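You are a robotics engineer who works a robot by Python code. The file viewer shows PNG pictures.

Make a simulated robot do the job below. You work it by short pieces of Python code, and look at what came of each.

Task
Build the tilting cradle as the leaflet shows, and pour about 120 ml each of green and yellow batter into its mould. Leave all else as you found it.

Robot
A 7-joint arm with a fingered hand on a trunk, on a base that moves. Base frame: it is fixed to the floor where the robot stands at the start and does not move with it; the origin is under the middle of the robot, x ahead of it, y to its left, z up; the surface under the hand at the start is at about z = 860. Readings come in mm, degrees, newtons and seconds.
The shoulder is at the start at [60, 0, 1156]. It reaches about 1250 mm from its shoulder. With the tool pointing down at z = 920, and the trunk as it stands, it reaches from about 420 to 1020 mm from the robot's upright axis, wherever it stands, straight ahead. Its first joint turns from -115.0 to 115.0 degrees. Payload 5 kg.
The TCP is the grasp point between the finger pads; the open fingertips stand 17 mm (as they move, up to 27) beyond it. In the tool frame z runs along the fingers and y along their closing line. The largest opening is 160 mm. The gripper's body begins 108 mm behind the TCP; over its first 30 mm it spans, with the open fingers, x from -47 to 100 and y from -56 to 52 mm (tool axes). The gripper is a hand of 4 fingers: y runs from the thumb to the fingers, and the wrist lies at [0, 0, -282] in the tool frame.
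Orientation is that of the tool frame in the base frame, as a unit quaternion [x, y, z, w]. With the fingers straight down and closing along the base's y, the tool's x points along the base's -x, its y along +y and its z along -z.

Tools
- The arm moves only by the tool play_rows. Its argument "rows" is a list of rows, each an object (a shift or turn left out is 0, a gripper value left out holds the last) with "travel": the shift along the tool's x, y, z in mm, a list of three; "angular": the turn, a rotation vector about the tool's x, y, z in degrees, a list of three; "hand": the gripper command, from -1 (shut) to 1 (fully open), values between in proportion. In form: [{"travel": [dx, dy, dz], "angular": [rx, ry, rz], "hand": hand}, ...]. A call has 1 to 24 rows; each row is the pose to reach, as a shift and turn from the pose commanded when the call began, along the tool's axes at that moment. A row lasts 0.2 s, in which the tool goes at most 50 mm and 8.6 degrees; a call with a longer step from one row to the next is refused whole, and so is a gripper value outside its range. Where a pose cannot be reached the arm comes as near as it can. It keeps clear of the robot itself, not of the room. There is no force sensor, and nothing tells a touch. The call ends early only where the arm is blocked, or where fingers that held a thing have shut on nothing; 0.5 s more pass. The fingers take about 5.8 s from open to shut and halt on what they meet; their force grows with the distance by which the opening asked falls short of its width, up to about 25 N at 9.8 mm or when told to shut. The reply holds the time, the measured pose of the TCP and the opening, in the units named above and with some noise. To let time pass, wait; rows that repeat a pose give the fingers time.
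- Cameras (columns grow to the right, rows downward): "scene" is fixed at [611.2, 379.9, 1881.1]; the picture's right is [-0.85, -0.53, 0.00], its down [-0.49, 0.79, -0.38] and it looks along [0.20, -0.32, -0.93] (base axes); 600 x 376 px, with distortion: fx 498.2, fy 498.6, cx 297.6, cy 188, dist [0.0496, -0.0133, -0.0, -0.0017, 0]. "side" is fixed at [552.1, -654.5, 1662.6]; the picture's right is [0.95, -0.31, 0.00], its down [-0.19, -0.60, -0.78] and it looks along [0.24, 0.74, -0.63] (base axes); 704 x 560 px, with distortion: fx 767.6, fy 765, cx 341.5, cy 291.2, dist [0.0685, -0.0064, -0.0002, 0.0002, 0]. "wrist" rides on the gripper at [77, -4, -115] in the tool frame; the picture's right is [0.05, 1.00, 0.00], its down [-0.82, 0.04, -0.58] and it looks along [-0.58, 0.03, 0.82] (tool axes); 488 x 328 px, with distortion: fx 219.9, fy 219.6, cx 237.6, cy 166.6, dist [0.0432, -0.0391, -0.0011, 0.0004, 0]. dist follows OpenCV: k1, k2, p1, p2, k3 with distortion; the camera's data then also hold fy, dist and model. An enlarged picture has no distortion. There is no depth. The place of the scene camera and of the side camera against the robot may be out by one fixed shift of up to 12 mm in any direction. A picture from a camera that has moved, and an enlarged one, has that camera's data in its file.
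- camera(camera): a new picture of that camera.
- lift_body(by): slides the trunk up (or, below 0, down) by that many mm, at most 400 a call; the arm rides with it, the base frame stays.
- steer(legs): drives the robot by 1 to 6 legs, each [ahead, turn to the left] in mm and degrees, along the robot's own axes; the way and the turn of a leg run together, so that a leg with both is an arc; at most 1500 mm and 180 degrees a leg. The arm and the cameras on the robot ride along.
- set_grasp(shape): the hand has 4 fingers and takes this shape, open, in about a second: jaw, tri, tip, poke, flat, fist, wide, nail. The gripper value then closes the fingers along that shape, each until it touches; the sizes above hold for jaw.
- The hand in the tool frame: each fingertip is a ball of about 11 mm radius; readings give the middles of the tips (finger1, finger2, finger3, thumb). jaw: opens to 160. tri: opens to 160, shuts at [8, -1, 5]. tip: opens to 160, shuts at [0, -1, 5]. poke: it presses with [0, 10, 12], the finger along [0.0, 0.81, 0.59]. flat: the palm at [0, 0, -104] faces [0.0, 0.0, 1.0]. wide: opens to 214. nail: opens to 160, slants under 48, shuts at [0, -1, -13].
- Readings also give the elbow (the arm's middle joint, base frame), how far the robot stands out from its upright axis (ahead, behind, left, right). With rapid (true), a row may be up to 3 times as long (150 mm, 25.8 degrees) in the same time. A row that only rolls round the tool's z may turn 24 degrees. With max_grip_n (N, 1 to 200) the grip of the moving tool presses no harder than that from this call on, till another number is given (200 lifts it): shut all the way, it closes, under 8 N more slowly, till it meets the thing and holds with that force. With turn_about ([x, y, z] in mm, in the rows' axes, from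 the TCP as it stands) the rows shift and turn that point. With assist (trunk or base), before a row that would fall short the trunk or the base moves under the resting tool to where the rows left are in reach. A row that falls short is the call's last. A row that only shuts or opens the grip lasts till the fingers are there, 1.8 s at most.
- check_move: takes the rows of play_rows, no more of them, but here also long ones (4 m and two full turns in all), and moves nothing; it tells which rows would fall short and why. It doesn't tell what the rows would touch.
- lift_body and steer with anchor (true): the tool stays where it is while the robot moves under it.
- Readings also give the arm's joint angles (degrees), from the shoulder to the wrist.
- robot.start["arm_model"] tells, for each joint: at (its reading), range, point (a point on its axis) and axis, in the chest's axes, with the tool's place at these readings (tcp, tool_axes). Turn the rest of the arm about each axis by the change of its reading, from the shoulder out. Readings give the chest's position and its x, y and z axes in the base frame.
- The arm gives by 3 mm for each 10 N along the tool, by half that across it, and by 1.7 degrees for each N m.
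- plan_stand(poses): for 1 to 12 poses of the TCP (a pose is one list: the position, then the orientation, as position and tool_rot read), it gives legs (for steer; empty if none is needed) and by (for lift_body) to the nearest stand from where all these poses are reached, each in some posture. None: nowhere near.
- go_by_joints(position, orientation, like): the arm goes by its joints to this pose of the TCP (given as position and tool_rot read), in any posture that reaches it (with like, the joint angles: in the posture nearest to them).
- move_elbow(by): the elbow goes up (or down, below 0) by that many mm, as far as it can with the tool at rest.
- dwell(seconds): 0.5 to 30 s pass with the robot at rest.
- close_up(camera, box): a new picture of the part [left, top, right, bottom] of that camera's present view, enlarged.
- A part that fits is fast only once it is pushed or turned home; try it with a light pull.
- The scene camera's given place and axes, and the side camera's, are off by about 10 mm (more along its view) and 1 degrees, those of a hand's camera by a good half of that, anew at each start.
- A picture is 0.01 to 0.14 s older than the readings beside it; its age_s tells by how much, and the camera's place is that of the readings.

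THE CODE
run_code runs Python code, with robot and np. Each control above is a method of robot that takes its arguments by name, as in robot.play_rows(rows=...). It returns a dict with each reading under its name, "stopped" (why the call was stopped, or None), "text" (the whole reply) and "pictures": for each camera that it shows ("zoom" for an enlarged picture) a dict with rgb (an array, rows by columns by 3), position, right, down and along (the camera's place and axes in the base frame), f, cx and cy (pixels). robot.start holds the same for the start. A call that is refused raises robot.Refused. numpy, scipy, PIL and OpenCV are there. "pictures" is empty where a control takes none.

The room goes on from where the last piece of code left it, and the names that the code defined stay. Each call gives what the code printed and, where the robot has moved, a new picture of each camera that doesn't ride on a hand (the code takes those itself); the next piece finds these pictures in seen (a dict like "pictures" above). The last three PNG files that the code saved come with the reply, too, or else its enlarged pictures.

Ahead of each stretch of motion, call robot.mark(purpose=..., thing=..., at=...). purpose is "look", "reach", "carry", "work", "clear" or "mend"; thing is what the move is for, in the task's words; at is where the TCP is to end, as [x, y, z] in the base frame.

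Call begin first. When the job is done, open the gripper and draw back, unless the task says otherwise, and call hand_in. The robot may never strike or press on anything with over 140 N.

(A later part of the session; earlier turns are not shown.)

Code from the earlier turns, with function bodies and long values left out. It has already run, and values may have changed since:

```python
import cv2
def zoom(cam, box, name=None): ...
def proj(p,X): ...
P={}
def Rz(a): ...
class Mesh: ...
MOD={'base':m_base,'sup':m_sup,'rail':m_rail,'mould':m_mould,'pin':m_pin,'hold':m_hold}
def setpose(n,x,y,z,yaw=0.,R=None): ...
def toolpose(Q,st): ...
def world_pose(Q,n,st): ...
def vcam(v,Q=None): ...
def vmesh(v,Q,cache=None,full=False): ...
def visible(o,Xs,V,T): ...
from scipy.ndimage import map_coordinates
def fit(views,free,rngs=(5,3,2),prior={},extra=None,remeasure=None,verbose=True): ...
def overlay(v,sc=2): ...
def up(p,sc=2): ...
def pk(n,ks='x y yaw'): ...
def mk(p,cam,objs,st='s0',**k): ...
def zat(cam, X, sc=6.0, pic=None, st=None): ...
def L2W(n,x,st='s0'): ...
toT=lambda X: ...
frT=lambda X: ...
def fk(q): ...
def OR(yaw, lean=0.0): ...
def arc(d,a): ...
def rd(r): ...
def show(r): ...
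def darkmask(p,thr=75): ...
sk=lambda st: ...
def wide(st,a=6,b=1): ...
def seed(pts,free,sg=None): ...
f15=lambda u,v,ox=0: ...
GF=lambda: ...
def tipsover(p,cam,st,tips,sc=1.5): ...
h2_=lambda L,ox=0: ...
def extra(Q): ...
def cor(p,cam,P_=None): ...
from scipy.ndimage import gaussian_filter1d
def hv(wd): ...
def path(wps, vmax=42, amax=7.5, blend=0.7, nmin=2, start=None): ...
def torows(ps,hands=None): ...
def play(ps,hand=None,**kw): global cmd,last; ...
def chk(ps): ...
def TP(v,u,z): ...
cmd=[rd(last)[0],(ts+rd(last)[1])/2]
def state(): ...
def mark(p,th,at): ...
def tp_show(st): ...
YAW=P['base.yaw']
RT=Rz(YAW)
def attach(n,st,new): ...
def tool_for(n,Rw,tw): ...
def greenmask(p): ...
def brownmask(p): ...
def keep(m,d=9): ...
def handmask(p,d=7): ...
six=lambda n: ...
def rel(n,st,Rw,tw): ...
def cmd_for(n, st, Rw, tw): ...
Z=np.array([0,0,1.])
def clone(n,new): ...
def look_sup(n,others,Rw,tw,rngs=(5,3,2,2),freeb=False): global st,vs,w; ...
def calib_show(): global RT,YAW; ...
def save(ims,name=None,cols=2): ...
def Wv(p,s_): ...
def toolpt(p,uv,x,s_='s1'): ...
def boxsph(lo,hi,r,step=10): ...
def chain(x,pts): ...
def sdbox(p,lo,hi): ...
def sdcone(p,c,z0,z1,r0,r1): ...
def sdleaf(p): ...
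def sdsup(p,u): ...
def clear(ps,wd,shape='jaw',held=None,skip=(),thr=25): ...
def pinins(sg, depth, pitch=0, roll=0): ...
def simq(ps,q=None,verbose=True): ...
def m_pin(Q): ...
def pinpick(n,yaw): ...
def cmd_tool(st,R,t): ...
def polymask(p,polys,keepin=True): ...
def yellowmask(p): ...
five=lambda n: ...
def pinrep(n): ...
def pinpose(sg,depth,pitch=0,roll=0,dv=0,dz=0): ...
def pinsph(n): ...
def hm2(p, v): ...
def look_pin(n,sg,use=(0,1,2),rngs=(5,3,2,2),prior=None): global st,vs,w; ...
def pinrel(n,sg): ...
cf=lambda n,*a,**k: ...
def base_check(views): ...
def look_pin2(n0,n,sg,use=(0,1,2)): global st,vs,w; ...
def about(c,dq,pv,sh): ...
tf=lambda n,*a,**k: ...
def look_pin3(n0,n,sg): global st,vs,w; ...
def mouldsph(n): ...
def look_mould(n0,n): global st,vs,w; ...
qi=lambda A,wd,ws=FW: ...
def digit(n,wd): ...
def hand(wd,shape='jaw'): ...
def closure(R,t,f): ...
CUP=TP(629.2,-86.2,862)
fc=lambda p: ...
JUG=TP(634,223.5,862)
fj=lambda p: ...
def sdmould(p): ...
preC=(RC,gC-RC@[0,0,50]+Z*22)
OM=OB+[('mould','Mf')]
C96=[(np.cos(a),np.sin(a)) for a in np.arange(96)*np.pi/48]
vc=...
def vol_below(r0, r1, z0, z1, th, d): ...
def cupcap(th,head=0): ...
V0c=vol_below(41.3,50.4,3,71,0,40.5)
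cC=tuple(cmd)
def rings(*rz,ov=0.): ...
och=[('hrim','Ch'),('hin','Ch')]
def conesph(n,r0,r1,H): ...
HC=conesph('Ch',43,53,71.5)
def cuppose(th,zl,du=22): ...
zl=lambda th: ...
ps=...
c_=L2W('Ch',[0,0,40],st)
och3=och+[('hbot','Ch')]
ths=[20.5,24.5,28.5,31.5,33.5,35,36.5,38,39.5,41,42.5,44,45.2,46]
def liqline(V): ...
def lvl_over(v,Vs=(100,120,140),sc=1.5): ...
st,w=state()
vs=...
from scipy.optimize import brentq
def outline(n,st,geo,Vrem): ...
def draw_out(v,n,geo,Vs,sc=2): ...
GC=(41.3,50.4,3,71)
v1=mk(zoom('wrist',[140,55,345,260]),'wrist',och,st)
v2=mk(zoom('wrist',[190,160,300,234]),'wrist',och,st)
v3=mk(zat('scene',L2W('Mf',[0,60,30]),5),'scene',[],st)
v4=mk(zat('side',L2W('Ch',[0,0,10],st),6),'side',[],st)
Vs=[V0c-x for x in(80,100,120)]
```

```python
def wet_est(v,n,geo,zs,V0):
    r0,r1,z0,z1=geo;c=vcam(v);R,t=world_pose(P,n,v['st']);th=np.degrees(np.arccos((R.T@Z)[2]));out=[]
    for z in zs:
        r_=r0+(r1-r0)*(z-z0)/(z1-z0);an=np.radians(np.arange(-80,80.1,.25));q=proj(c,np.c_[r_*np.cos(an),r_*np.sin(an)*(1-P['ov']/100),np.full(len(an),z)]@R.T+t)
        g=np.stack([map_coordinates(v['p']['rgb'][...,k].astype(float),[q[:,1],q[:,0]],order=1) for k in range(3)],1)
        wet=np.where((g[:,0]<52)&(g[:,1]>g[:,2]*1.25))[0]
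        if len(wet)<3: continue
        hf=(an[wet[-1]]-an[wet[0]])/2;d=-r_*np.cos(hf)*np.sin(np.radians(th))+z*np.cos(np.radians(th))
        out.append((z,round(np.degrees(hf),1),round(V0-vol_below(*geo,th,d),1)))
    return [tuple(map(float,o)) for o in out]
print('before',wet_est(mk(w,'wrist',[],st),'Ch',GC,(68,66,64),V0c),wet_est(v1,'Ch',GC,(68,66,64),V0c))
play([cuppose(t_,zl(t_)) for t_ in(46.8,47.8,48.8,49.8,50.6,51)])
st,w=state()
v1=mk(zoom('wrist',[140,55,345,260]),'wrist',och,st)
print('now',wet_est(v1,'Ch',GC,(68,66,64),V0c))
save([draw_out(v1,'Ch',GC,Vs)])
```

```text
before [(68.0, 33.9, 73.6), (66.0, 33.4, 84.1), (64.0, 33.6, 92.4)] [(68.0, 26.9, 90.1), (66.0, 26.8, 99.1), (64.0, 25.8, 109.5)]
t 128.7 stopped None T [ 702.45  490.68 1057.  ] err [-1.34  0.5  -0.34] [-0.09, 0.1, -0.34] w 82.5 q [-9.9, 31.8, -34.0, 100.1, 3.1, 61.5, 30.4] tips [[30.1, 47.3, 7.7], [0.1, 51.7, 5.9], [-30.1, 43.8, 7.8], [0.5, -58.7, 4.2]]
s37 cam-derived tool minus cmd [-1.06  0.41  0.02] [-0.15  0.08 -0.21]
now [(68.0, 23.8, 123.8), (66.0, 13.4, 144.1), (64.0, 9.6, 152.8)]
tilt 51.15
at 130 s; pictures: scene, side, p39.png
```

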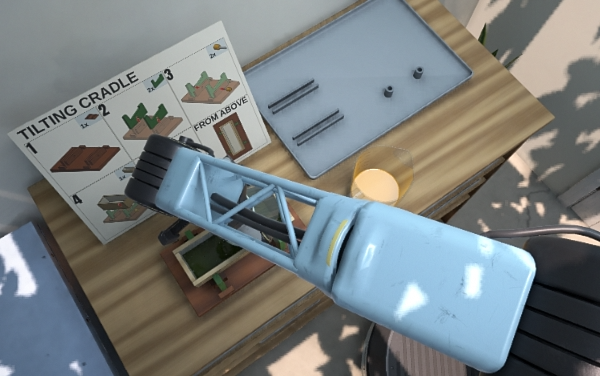

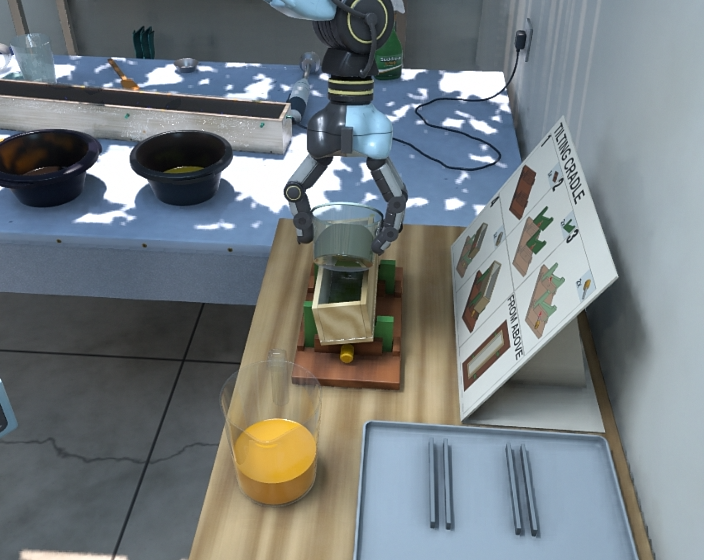

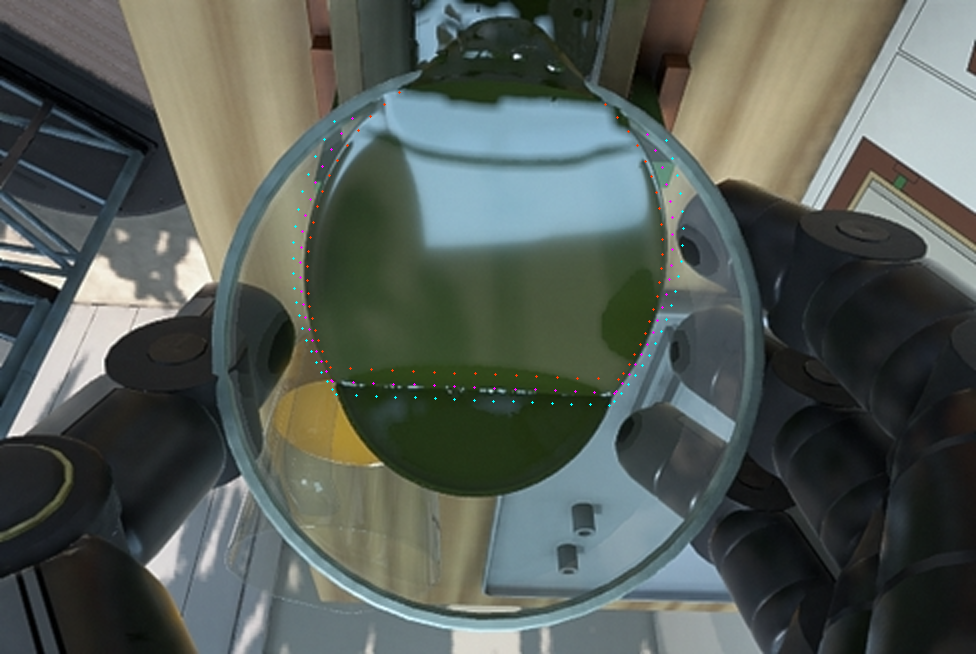

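```python
play([cuppose(t_,zl(t_)+1,du) for t_,du in[(47,22),(40.5,22),(33,22),(25.5,21),(18,18),(11,13),(5,8),(1.5,4),(0,2)]])
st,w=state()
v1=mk(zoom('wrist',[140,55,345,260]),'wrist',och,st);v2=mk(zat('side',L2W('Mf',[0,10,70]),3.5),'side',[],st);v3=mk(zat('scene',L2W('Mf',[0,0,70]),2.8),'scene',[],st)
Vs=[V0c-x for x in(100,120,140)]
save([draw_out(v1,'Ch',GC,Vs),lvl_over(v2,sc=1.2),draw_out(v3,'Ch',GC,Vs,1.6),lvl_over(mk(w,'wrist',[],st),sc=2)])
```

```text
t 135.9 stopped None T [ 703.79  472.16 1051.8 ] err [-0.   -0.12 -0.65] [0.07, -0.16, 0.06] w 82.5 q [25.7, 20.4, -13.5, 120.1, 57.9, 45.7, -29.1] tips [[30.1, 47.3, 7.7], [0.1, 51.7, 5.9], [-30.1, 43.8, 7.8], [0.5, -58.7, 4.2]]
s38 cam-derived tool minus cmd [-0.83 -0.99  0.04] [ 0.03 -0.08  0.17]
tilt 0.09
tilt 0.09
at 136 s; pictures: scene, side, p40.png
```

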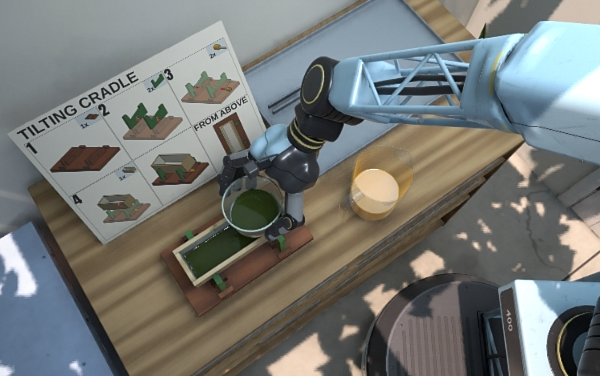

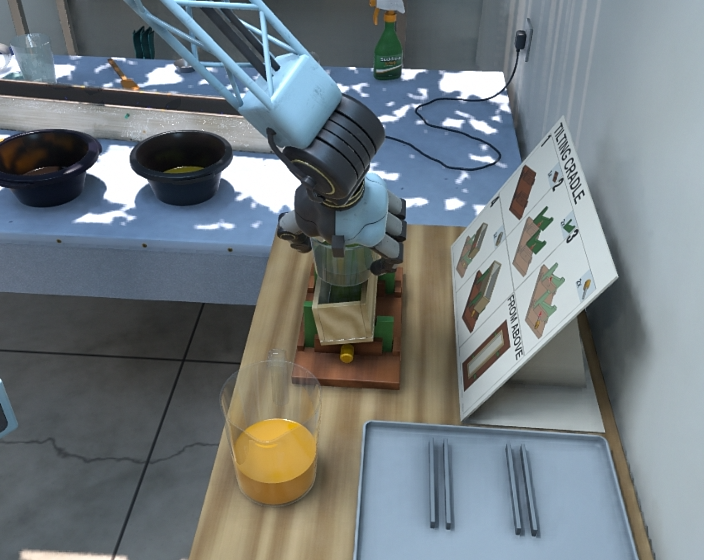

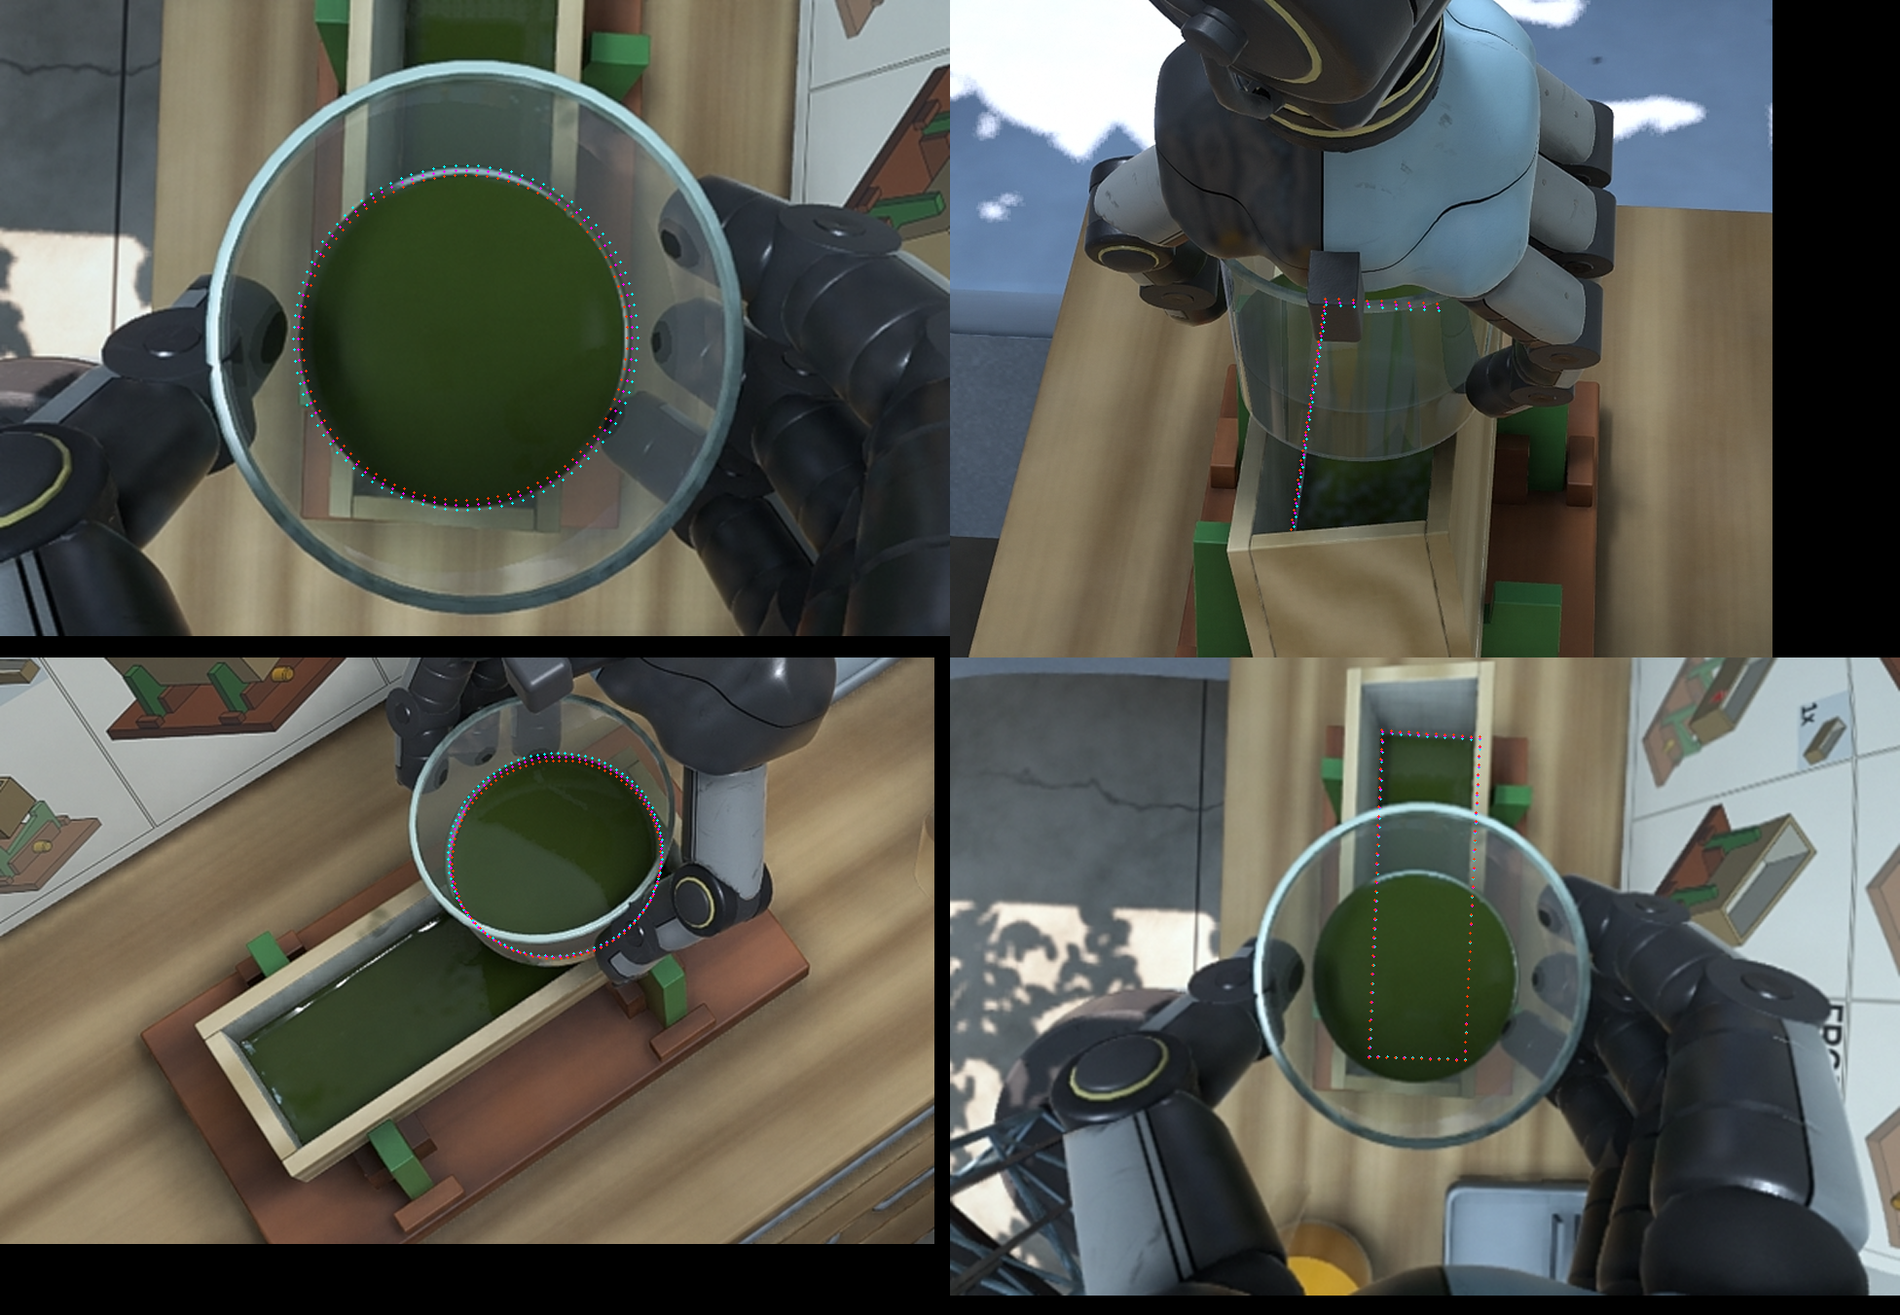

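```python
va=mk(zoom('wrist',[180,0,305,72]),'wrist',OM,st);vb_=mk(zoom('wrist',[205,5,286,59]),'wrist',OM,st)
MOD['mrim']=lambda Q:(lambda m:(m.loop([(x*Q['mW']/2,y*Q['mL']/2,Q['mH']) for x,y in[(-1,-1),(1,-1),(1,1),(-1,1)]]),m.loop([(x*(Q['mW']/2-Q['mw']),y*(Q['mL']/2-Q['mw2']),Q['mH']) for x,y in[(-1,-1),(1,-1),(1,1),(-1,1)]]),m.T.append((0,0,0)),m)[-1])(Mesh())
vw=mk(v1['p'],'wrist',OM,st);vw['mask']=polymask(v1['p'],[[(150,255),(300,255),(300,285),(150,285)],[(160,0),(330,0),(330,40),(160,35)]])
va['mask']=polymask(va['p'],[[(165,125),(360,125),(360,327),(165,327)]],False)
fit([va,vw],sk(st),rngs=(5,3,2),prior=wide(st,1.,.15));tp_show(st)
save([overlay(va,2),lvl_over(vb_,sc=2)])
```

```text
views [(315, 0.49), (88, 0.48)]
s38:0=1.25(0.21); s38:1=0.43(0.24); s38:2=0.62(0.30); s38:3=0.14(0.10); s38:4=-0.18(0.07); s38:5=-0.05(0.07)
tool by vision [ 703.95  472.18 1053.11] minus cmd [ 0.16 -0.11  0.66] [ 0.23 -0.2   0.12]
at 136 s; pictures: p41.png
```

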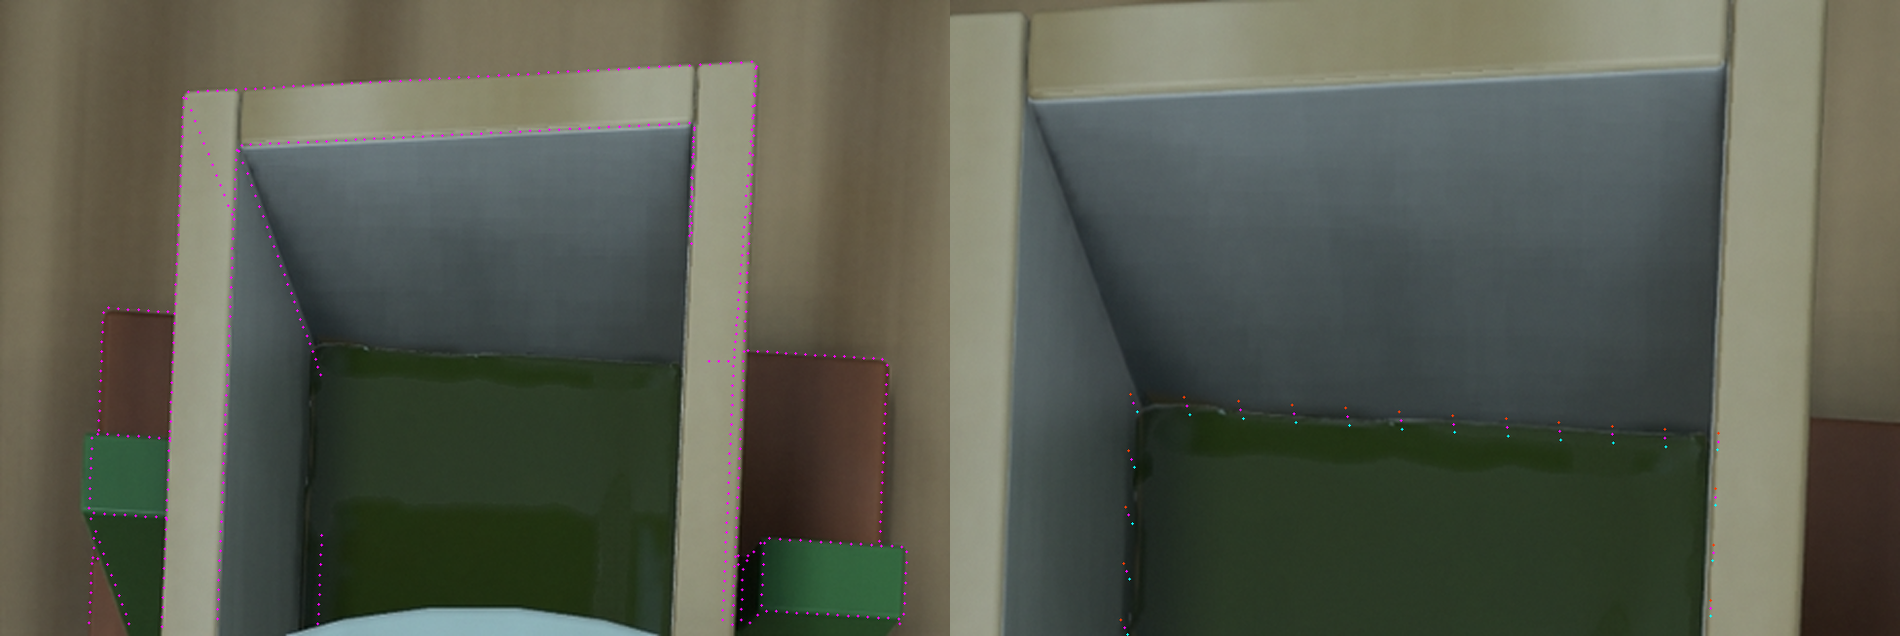

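```python
Rr,tr=tool_for('Ch',RT@Rz(90),L2W('C',[0,0,0]));tr=tr+frT([1,0,0]);print(toT(tr),toT(cC[1]))
mark('carry','cup of green batter',tr)
ps=path([(Rr,TP(718,400,1076)),(Rr,TP(748,200,1080)),(Rr,TP(680,-45,1030)),(Rr,tr+Z*60),(Rr,tr+Z*8)],vmax=40,blend=1.)
ps=ps[:-1]+[(Rr,tr+Z*z_) for z_ in(8,2.5,-1.2)]
clear(ps,90,held=HC,skip=['cup'],thr=30);play(ps)
st,w=state();c_=L2W('Ch',[0,0,40],st)
v=mk(zat('scene',c_,5),'scene',[('cuprim','C'),('cupbot','C')],st)
vm=[mk(zat('side',L2W('Mf',[0,-10,20]),3.4),'side',OM,st),mk(zat('scene',L2W('Mf',[0,0,20]),2.8),'scene',OM,st),mk(zat('side',L2W('Mf',[0,70,30]),6),'side',OM,st),mk(zat('scene',L2W('Mf',[0,-70,30]),5.5),'scene',OM,st)]
save([overlay(v,1.6),overlay(vm[0],1.2),lvl_over(vm[2],sc=4)[800:1400,900:1900],lvl_over(vm[3],sc=4)[150:900,1200:2200]])
```

```text
[633.18 -88.98 904.45] [630.82 -89.18 903.9 ]
21 clearance [('held-table', -0.6, 20), ('f3-table', 9.8, 20), ('held-mould', 17.4, 0), ('thumb-table', 24.7, 20), ('f2-table', 26.7, 20), ('held-jug', 27.8, 8)]
t 140.3 stopped None T [632.11 -88.38 902.6 ] err [-1.07  0.61 -0.65] [0.1, 0.08, 0.13] w 82.4 q [73.5, 42.5, -28.6, 112.4, 46.7, 67.3, -80.3] tips [[30.1, 47.3, 7.7], [0.1, 51.7, 5.9], [-30.1, 43.8, 7.8], [0.5, -58.7, 4.2]]
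s39 cam-derived tool minus cmd [-1.06  1.07  0.34] [ 0.15 -0.03  0.06]
at 140 s; pictures: scene, side, p42.png
```

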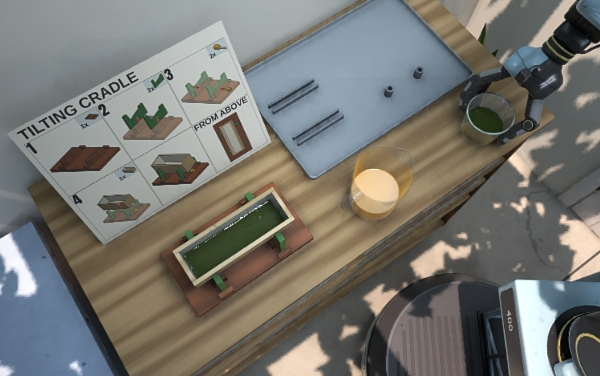

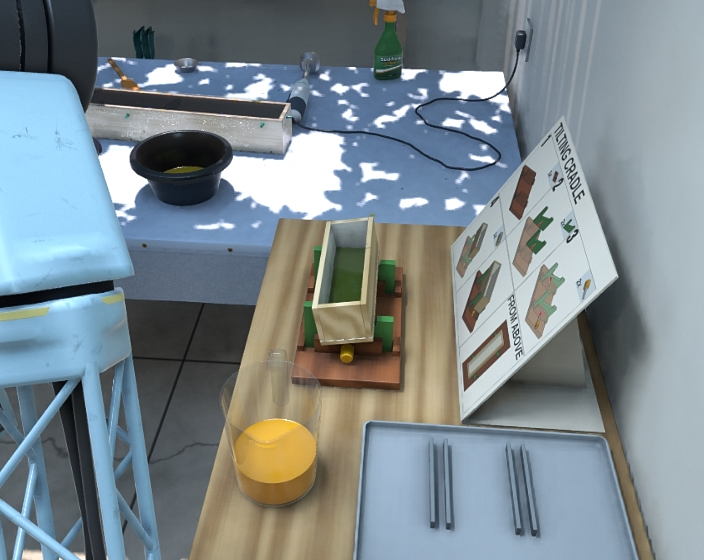

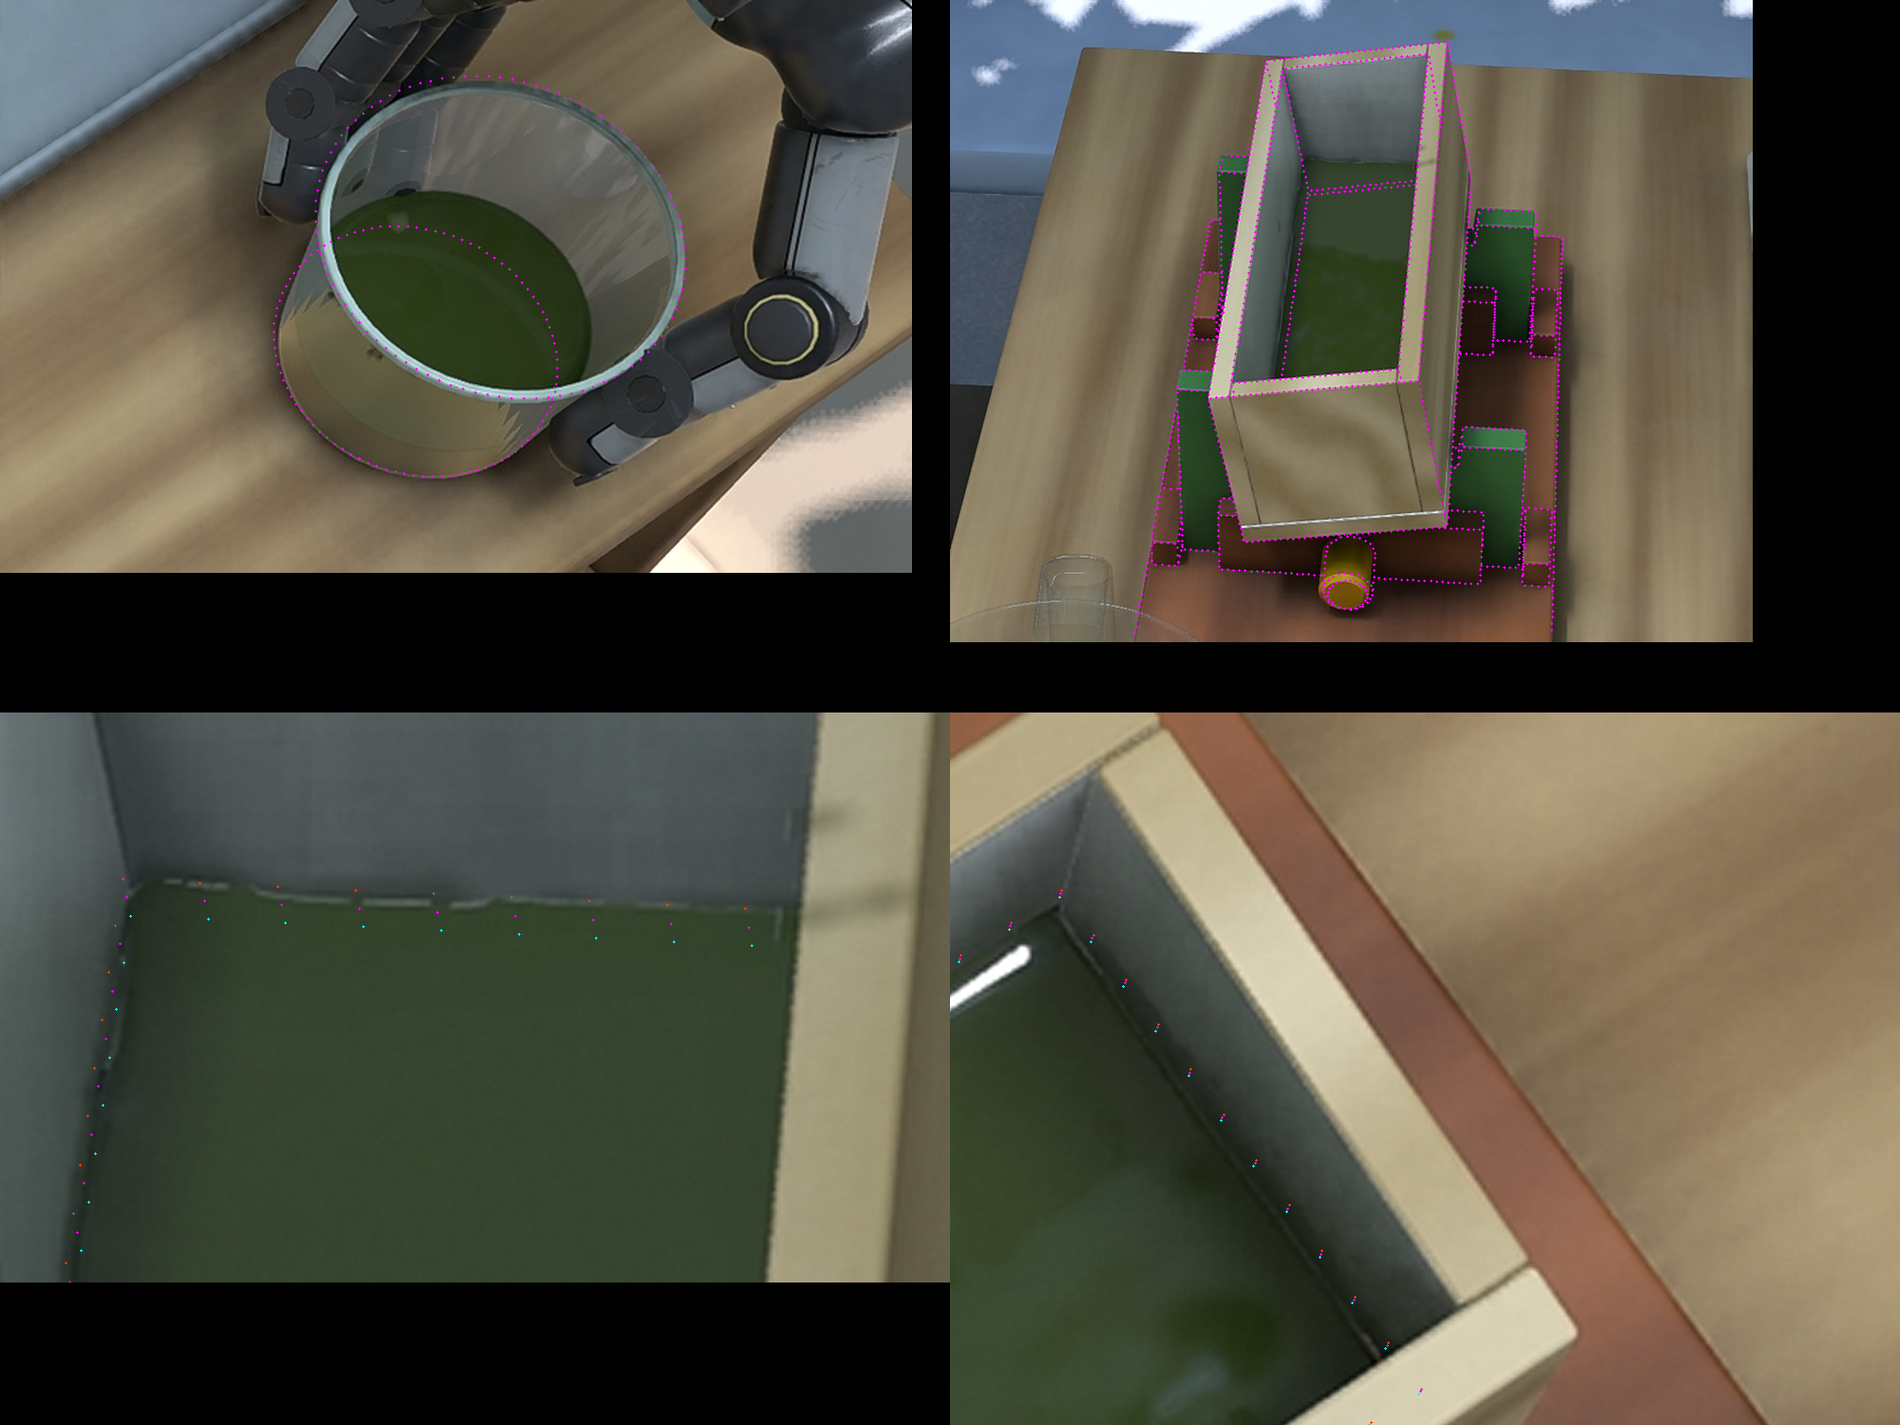

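```python
vmG=vm
c0=tuple(cmd);mark('clear','cup of green batter',preC[1])
u1=(c0[0],c0[1]+frT([-1,0,.8]))
play([c0,u1]+path([preC],start=u1,vmax=24),hand=[118,135]+[140]*10)
st,w=state()
gs2=zat('scene',CUP+Z*40,6);cw2=zat('wrist',CUP+Z*55,1.8,st=st)
clone('C','C2');v=[mk(gs2,'scene',[('cuprim','C2'),('cupin','C2')],st),mk(cw2,'wrist',[('cuprim','C2'),('cupin','C2')],st)]
fit(v,pk('C2','x y')+sk(st)[:3],rngs=(7,5,3,2),prior=wide(st,1.5,.1));print('cup moved',toT(L2W('C2',[0,0,0])-L2W('C',[0,0,0])))
def level_from(v,n,geo,azs,zr,sel):
    r0,r1,z0,z1=geo;c=vcam(v);out=[]
    for az in azs:
        z=np.arange(*zr,.1);r_=r0+(r1-r0)*(z-z0)/(z1-z0);q=proj(c,L2W(n,np.c_[r_*np.cos(np.radians(az)),r_*np.sin(np.radians(az)),z],v['st']))
        g=np.stack([map_coordinates(v['p']['rgb'][...,k].astype(float),[q[:,1],q[:,0]],order=1) for k in range(3)],1);f=gaussian_filter1d(sel(g),3)
        mid=(np.median(f[:25])+np.median(f[-25:]))/2;i=np.where(f>mid)[0];out.append(z[i[-1]] if len(i) else np.nan)
    return np.array(out)
selg=lambda g:(g[:,1]-g[:,0])/(g.sum(1)+30)
a=level_from(vc[0],'C',GC,range(-90,1,10),(30,52),selg);b=level_from(v[0],'C2',GC,range(-90,1,10),(10,32),selg);print(a,b)
print('poured',vol_below(*GC,0,np.median(a))-vol_below(*GC,0,np.median(b)))
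fit([vm[0],vm[1]],five('Qf'),rngs=(5,3,2));pinrel('Qf',-1)
save([up(vc[0]['p'],1.5),draw_out(v[0],'C2',GC,Vs,1.5),overlay(v[1],2)])
```

```text
t 143.0 stopped None T [ 625.59 -118.41  966.7 ] err [-3.61 -0.67 -0.35] [-0.16, -0.17, 0.07] w 139.6 q [73.7, 38.6, -31.8, 109.1, 42.1, 74.2, -76.6] tips [[29.5, 82.1, 6.1], [1.0, 80.4, 6.0], [-30.2, 80.8, 6.7], [-0.6, -83.1, 4.1]]
s40 cam-derived tool minus cmd [-2.87  0.61  0.68] [-0.26 -0.19  0.27]
views [(191, 0.3), (192, 0.11)]
C2.x=547.32(0.10); C2.y=-321.91(0.09); s40:0=0.11(0.15); s40:1=-1.09(0.14); s40:2=-0.03(0.27)
cup moved [-0.2   0.25  0.  ]
[41.8 41.6 41.5 41.3 39.9 40.3 40.4 42.2 41.5 40.9] [22.4 22.4 22.4 22.3 20.1 20.7 21.3 22.2 22.3 22.9]
poured 122.05392876924545
views [(844, 0.29), (684, 0.32)]
Qf.x=-0.06(0.54); Qf.y=-98.00(6.02); Qf.z=24.32(5.65); Qf.rx=0.31(1.14); Qf.ry=-2.69(1.60)
tip: side -0.27 depth 28.52 height 26.19 | head: side -0.06 gap 11.33 height 24.32
tilt 0.0
at 143 s; pictures: scene, side, p43.png
```

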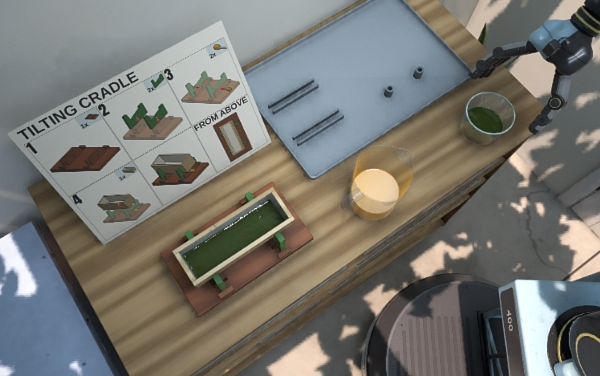

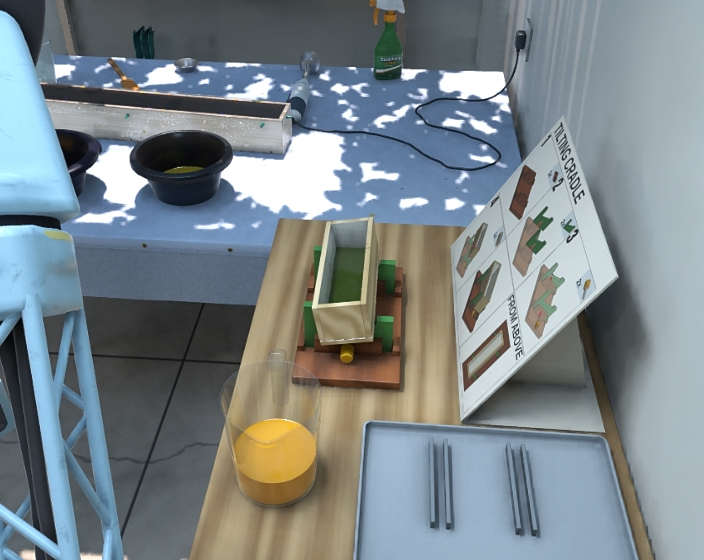

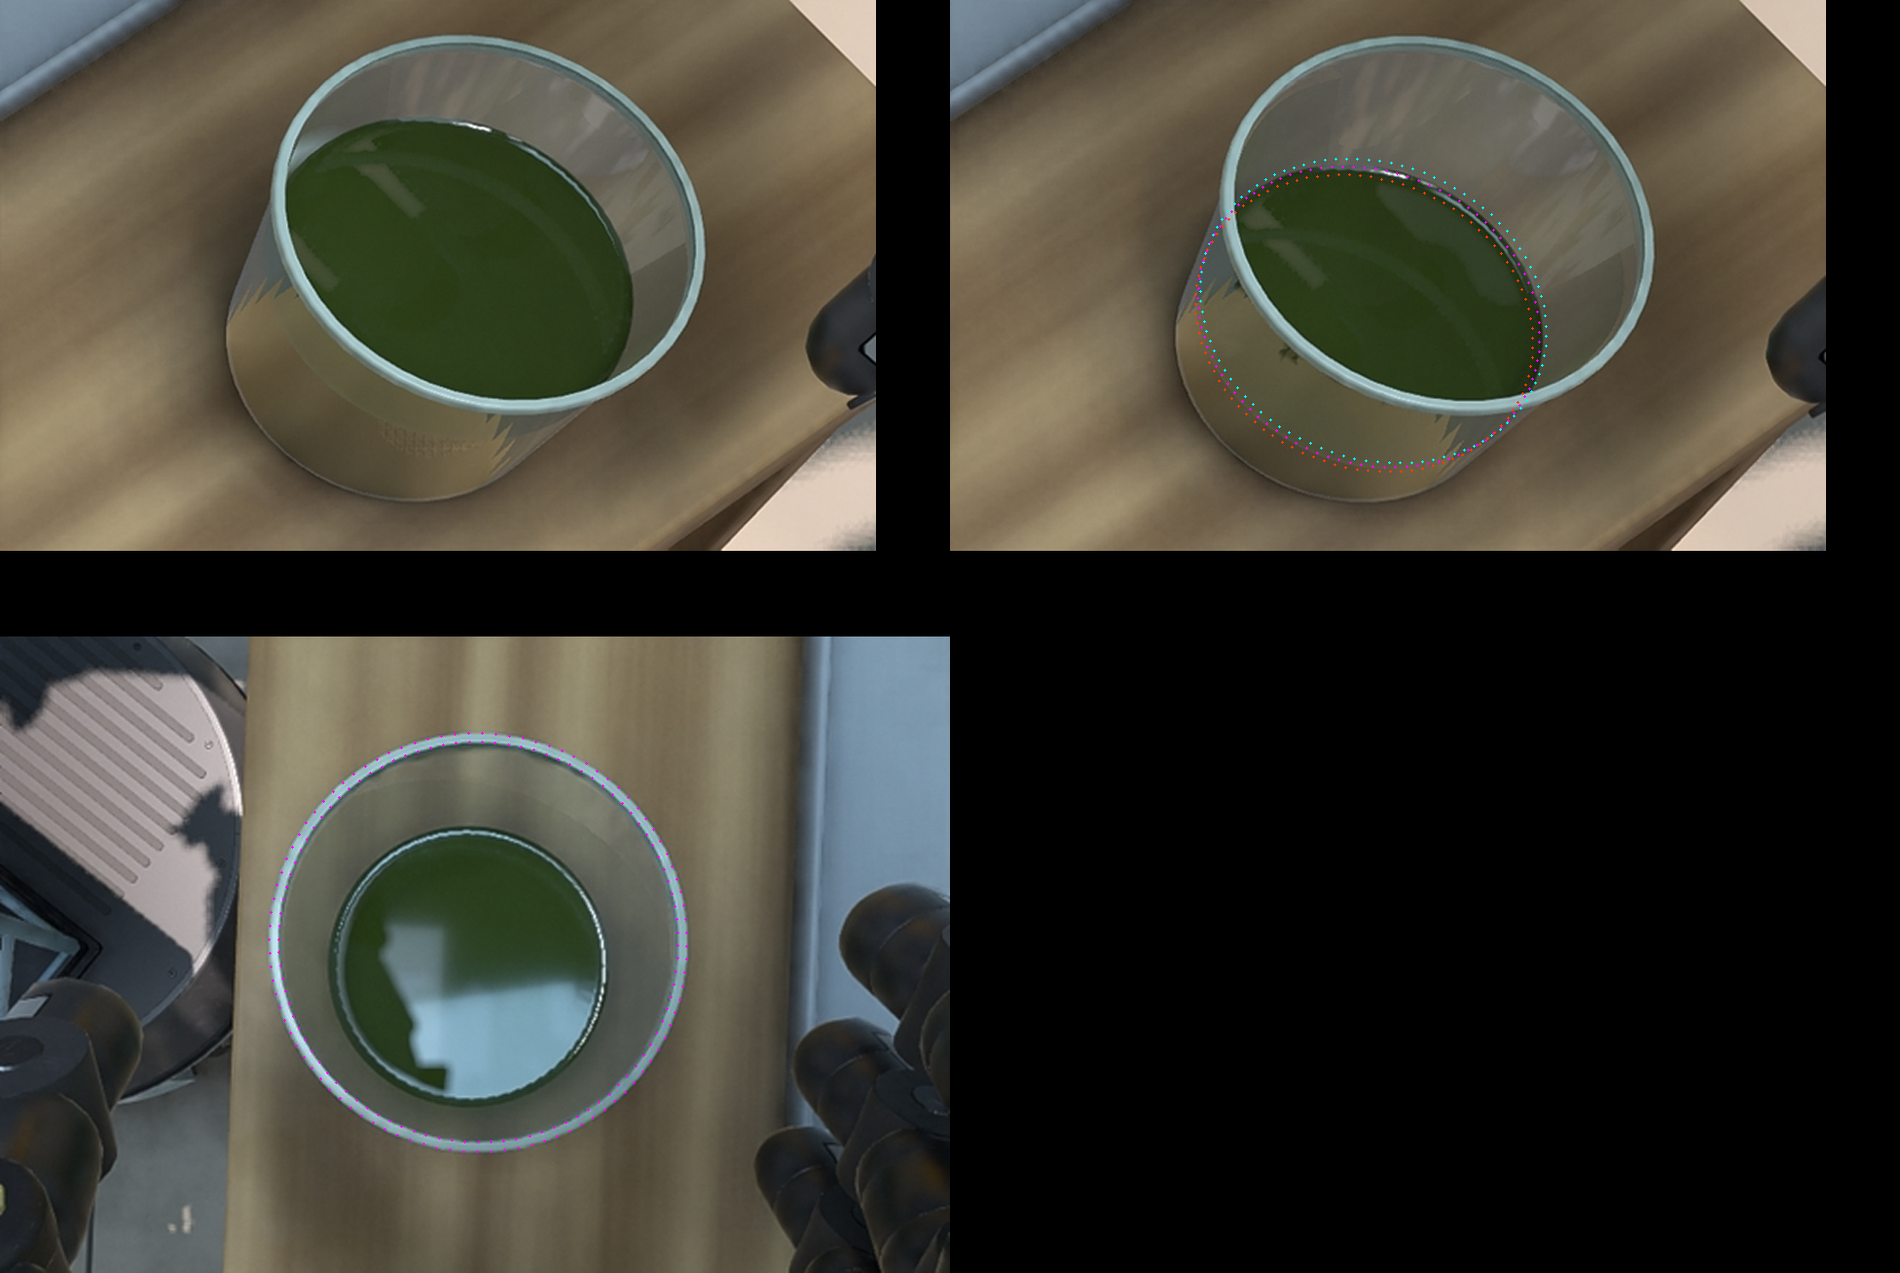

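```python
P.update({'Qf.y':-87.3,'Qf.z':14.1,'Qf.ry':-2});vq=mk(zat('side',L2W('Qf',[0,0,10]),6),'side',OM,st);fit([vq],pk('Qf','x y rx'),rngs=(5,3,2));pinrel('Qf',-1)
MOD['jrim']=lambda Q:rings((Q['jR'],Q['jH']));MOD['jliq']=lambda Q:rings((Q['jRl'],Q['jL']));MOD['jbot']=lambda Q:rings((Q['jR0'],.7));MOD['jfl']=lambda Q:rings((Q['jRf'],Q['jF']))
P.update(jR=59.2,jH=142.5,jRl=51.3,jL=45.5,jR0=51.4,jRf=49,jF=4);setpose('J',*JUG,YAW-86)
js=zat('scene',JUG+Z*75,4.2);jd=zat('side',JUG+Z*75,3.4)
oj=[('jrim','J'),('jliq','J'),('jbot','J'),('jfl','J')]
vj=[mk(js,'scene',oj,st),mk(jd,'side',oj,st)]
fit(vj,['jR','jH','jRl','jL','jR0','jRf','jF']+pk('J','x y'),rngs=(3,2,2));print(toT(L2W('J',[0,0,0])))
save([overlay(vj[0],1.7),overlay(vj[1],1.5)])
```

```text
views [(861, 0.51)]
Qf.x=-0.83(0.26); Qf.y=-87.60(0.17); Qf.rx=0.66(0.79)
tip: side -1.30 depth 38.93 height 15.49 | head: side -0.83 gap 0.94 height 14.10
views [(252, 0.29), (259, 0.48)]
jR=59.79(0.10); jH=142.31(0.21); jRl=51.31(0.09); jL=46.24(0.19); jR0=51.02(0.12); jRf=49.17(0.25); jF=3.24(0.53); J.x=671.71(0.08); J.y=-37.26(0.08)
[634.16 224.53 862.  ]
at 143 s; pictures: p44.png
```

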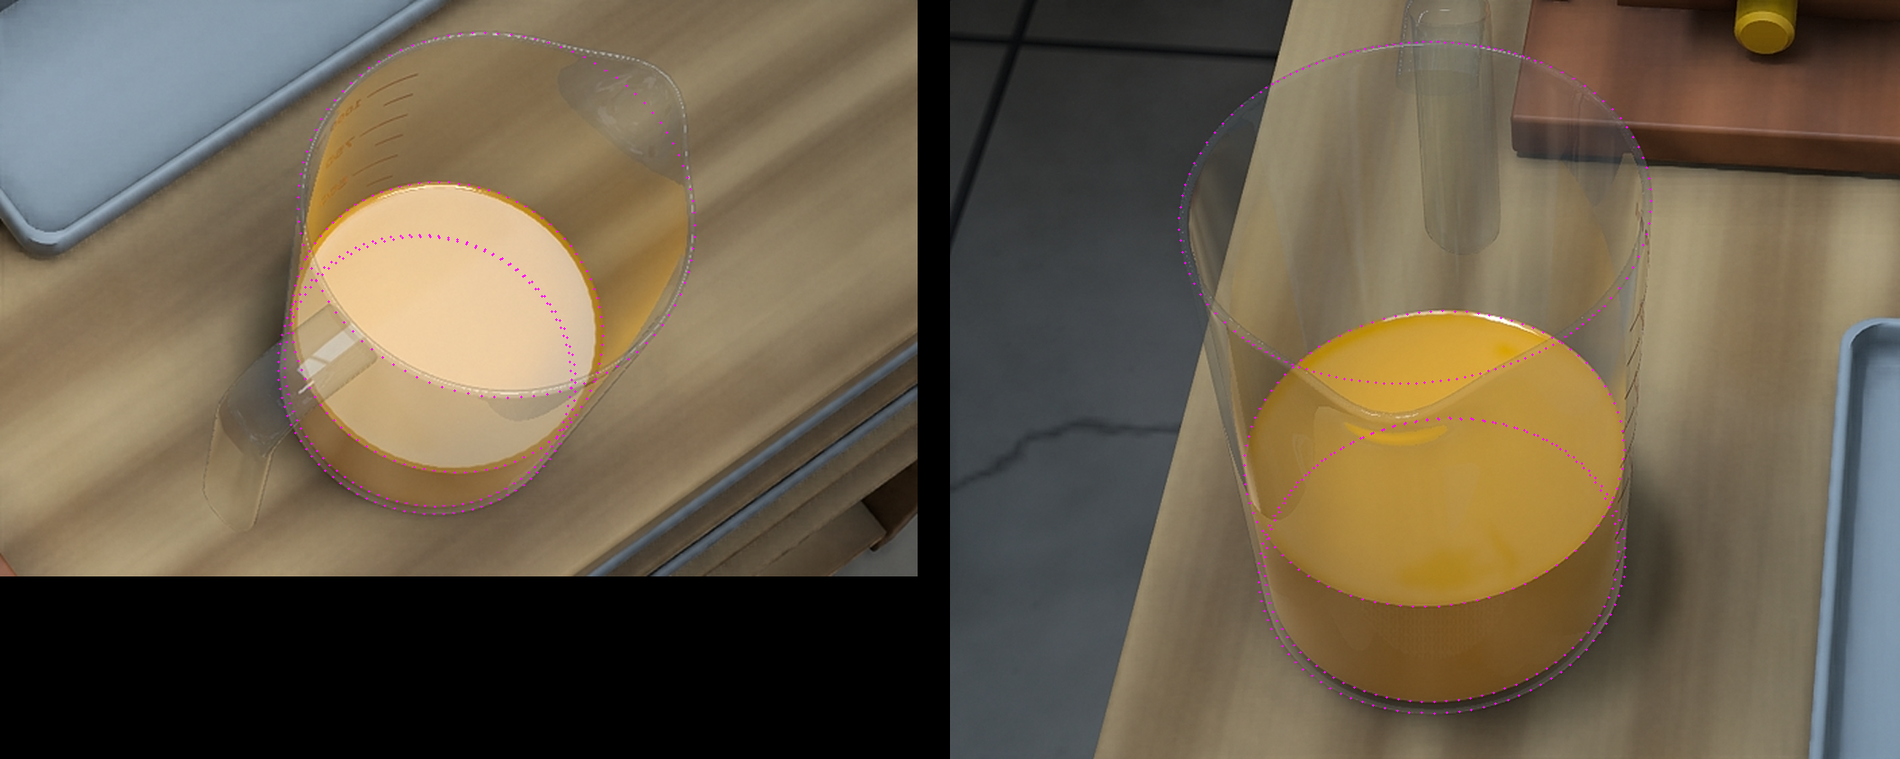

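```python
GJ=(48.6,57.3,3.3,142.3);V0j=vol_below(*GJ,0,45.4);print(V0j)
for th in range(58,78,2):
    s_,c_=np.sin(np.radians(th)),np.cos(np.radians(th));print(th,[round(V0j-vol_below(*GJ,th,z*c_-x*s_)) for x,z in[(69,142),(56,122),(57.3,142)]])
JUG=L2W('J',[0,0,0]);RJ=OR(94,-40);gJ=JUG+Z*97-RJ@[0,-2,5.5];preJ=(RJ,gJ-RJ@[0,0,55]+Z*10)
print(closure(RJ,gJ,fj))
ps=path([(OR(90,20),TP(630,-60,1030)),(OR(92,-18),TP(632,160,1062)),(OR(94,-36),TP(632,262,1052)),preJ],vmax=40,amax=7)
clear(ps+path([(RJ,gJ)],start=preJ,vmax=10),158,thr=35);simq(ps);chk(ps+[(RJ,gJ)])
```

```text
329.10631558261696
58 [41, 36, -88]
60 [82, 68, -45]
62 [121, 98, -3]
64 [156, 127, 37]
66 [189, 154, 75]
68 [220, 179, 112]
70 [247, 203, 146]
72 [271, 226, 178]
74 [291, 246, 209]
76 [308, 266, 236]
{'f1': (99.0, 20, 77.3, -0.0), 'f2': (109.5, 20, 96.6, -0.1), 'f3': (104.0, 20, 115.9, -0.1), 'thumb': (118.5, 18, 104.1, 0.0)}
21 clearance [('thumb-jug', 2.3, 20), ('f3-jug', 9.6, 20), ('f2-jug', 10.8, 20), ('palm-handle', 20.6, 20), ('f1-jug', 24.2, 20), ('f1-handle', 26.5, 20), ('cam-handle', 27.9, 20)]
[[ 72  37 -32 110  42  72 -75   0]
 [ 58  24 -37 119  34  60 -63   0]
 [ 40  15 -39 127  21  47 -40   0]
 [ 19  10 -41 130  -1  41  -7   0]
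 [  2  12 -41 129 -17  46  21   0]
 [ -9  21 -40 125 -23  52  37   0]
 [-12  29 -39 124 -24  53  41   0]] max step [10.  6.  2.  4. 11.  7. 17.]
14 every row is in reach
fingertips at the last pose, as now bent (base frame): [[756.0, -42.0, 939.0], [748.0, -63.0, 959.0], [741.0, -85.0, 977.0], [594.0, -9.0, 960.0]]
at 143 s; pictures: scene, side
```

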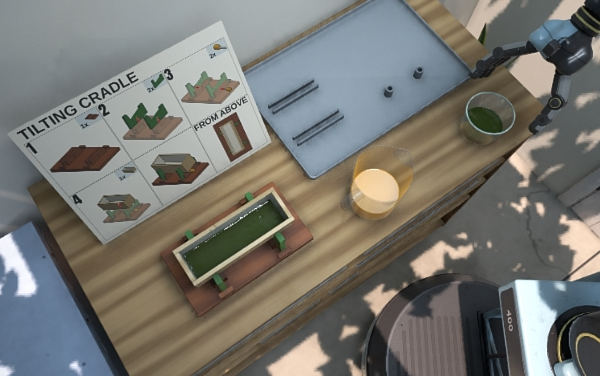

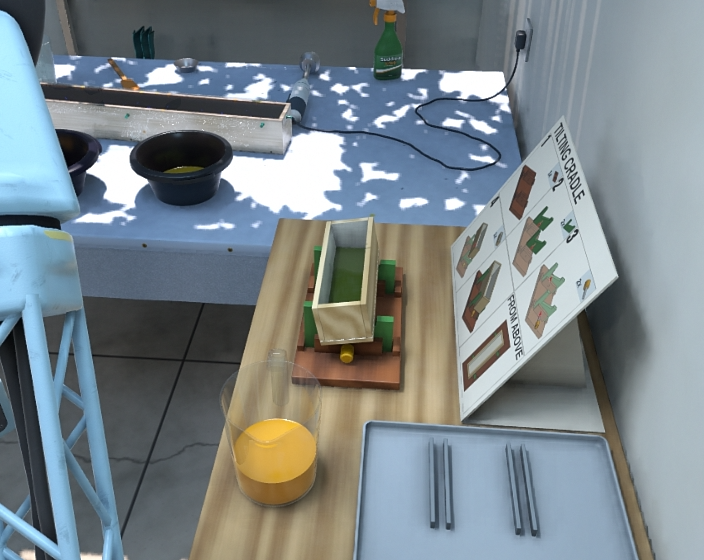

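```python
RJ=OR(94,-45);gJ=JUG+Z*103-RJ@[0,-1,5.5];preJ=(RJ,gJ-RJ@[0,0,55]+Z*10)
clear([(RJ,gJ)],158);clear([(RJ,gJ)],138);print(closure(RJ,gJ,fj))
ps=path([(OR(90,20),TP(630,-60,1030)),(OR(92,-20),TP(632,160,1064)),(OR(94,-40),TP(632,258,1054)),preJ],vmax=36,amax=6)
clear(ps+path([(RJ,gJ)],start=preJ,vmax=10),150,thr=35)
mark('reach','jug of yellow batter',gJ);play(ps,hand=150)
st,w=state()
def handover(v,wd,sc):
    im=overlay(v,sc);R,t=toolpose(P,v['st'])
    for n in('f1','f3','thumb'):
        for x,y in (proj(vcam(v),digit(n,wd)[:,:3]@R.T+t)+.5)*sc-.5: cv2.circle(im,(int(round(x)),int(round(y))),2,(0,255,255),-1)
    return im
vs=[mk(w,'wrist',oj,st),mk(zat('side',JUG+Z*140,2.3),'side',oj,st),mk(zat('scene',JUG+Z*140,2.5),'scene',oj,st)]
save([handover(vs[0],150,2),handover(vs[1],150,1.3),handover(vs[2],150,1.6)])
```

```text
1 clearance [('thumb-jug', 5.5, 0), ('f3-jug', 11.3, 0), ('f2-jug', 12.5, 0), ('palm-handle', 18.6, 0), ('f1-handle', 23.9, 0), ('f1-jug', 24.8, 0)]
1 clearance [('thumb-jug', 6.2, 0), ('f3-jug', 8.8, 0), ('f2-jug', 12.1, 0), ('f1-jug', 16.0, 0), ('palm-handle', 18.6, 0), ('f1-handle', 24.0, 0)]
{'f1': (102.5, 20, 81.4, -0.1), 'f2': (112.0, 20, 102.6, -0.2), 'f3': (108.0, 20, 123.9, -0.2), 'thumb': (117.0, 19, 106.8, -0.0)}
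24 clearance [('thumb-jug', 6.2, 23), ('f3-jug', 10.4, 23), ('f2-jug', 12.7, 23), ('palm-handle', 18.6, 23), ('f1-jug', 21.8, 23), ('f1-handle', 24.0, 23), ('cam-handle', 30.2, 23)]
t 146.7 stopped None T [ 631.51  267.71 1017.5 ] err [-0.67  0.43 -0.28] [-0.07, -0.05, 0.1] w 150.5 q [2.5, 26.9, -19.0, 123.0, -35.3, 60.7, 53.9] tips [[29.6, 86.3, 7.0], [-0.5, 86.2, 6.2], [-30.3, 85.7, 6.6], [0.2, -87.9, 3.5]]
s41 cam-derived tool minus cmd [-1.36  0.22  0.37] [-0.09 -0.04  0.12]
at 147 s; pictures: scene, side, p45.png
```

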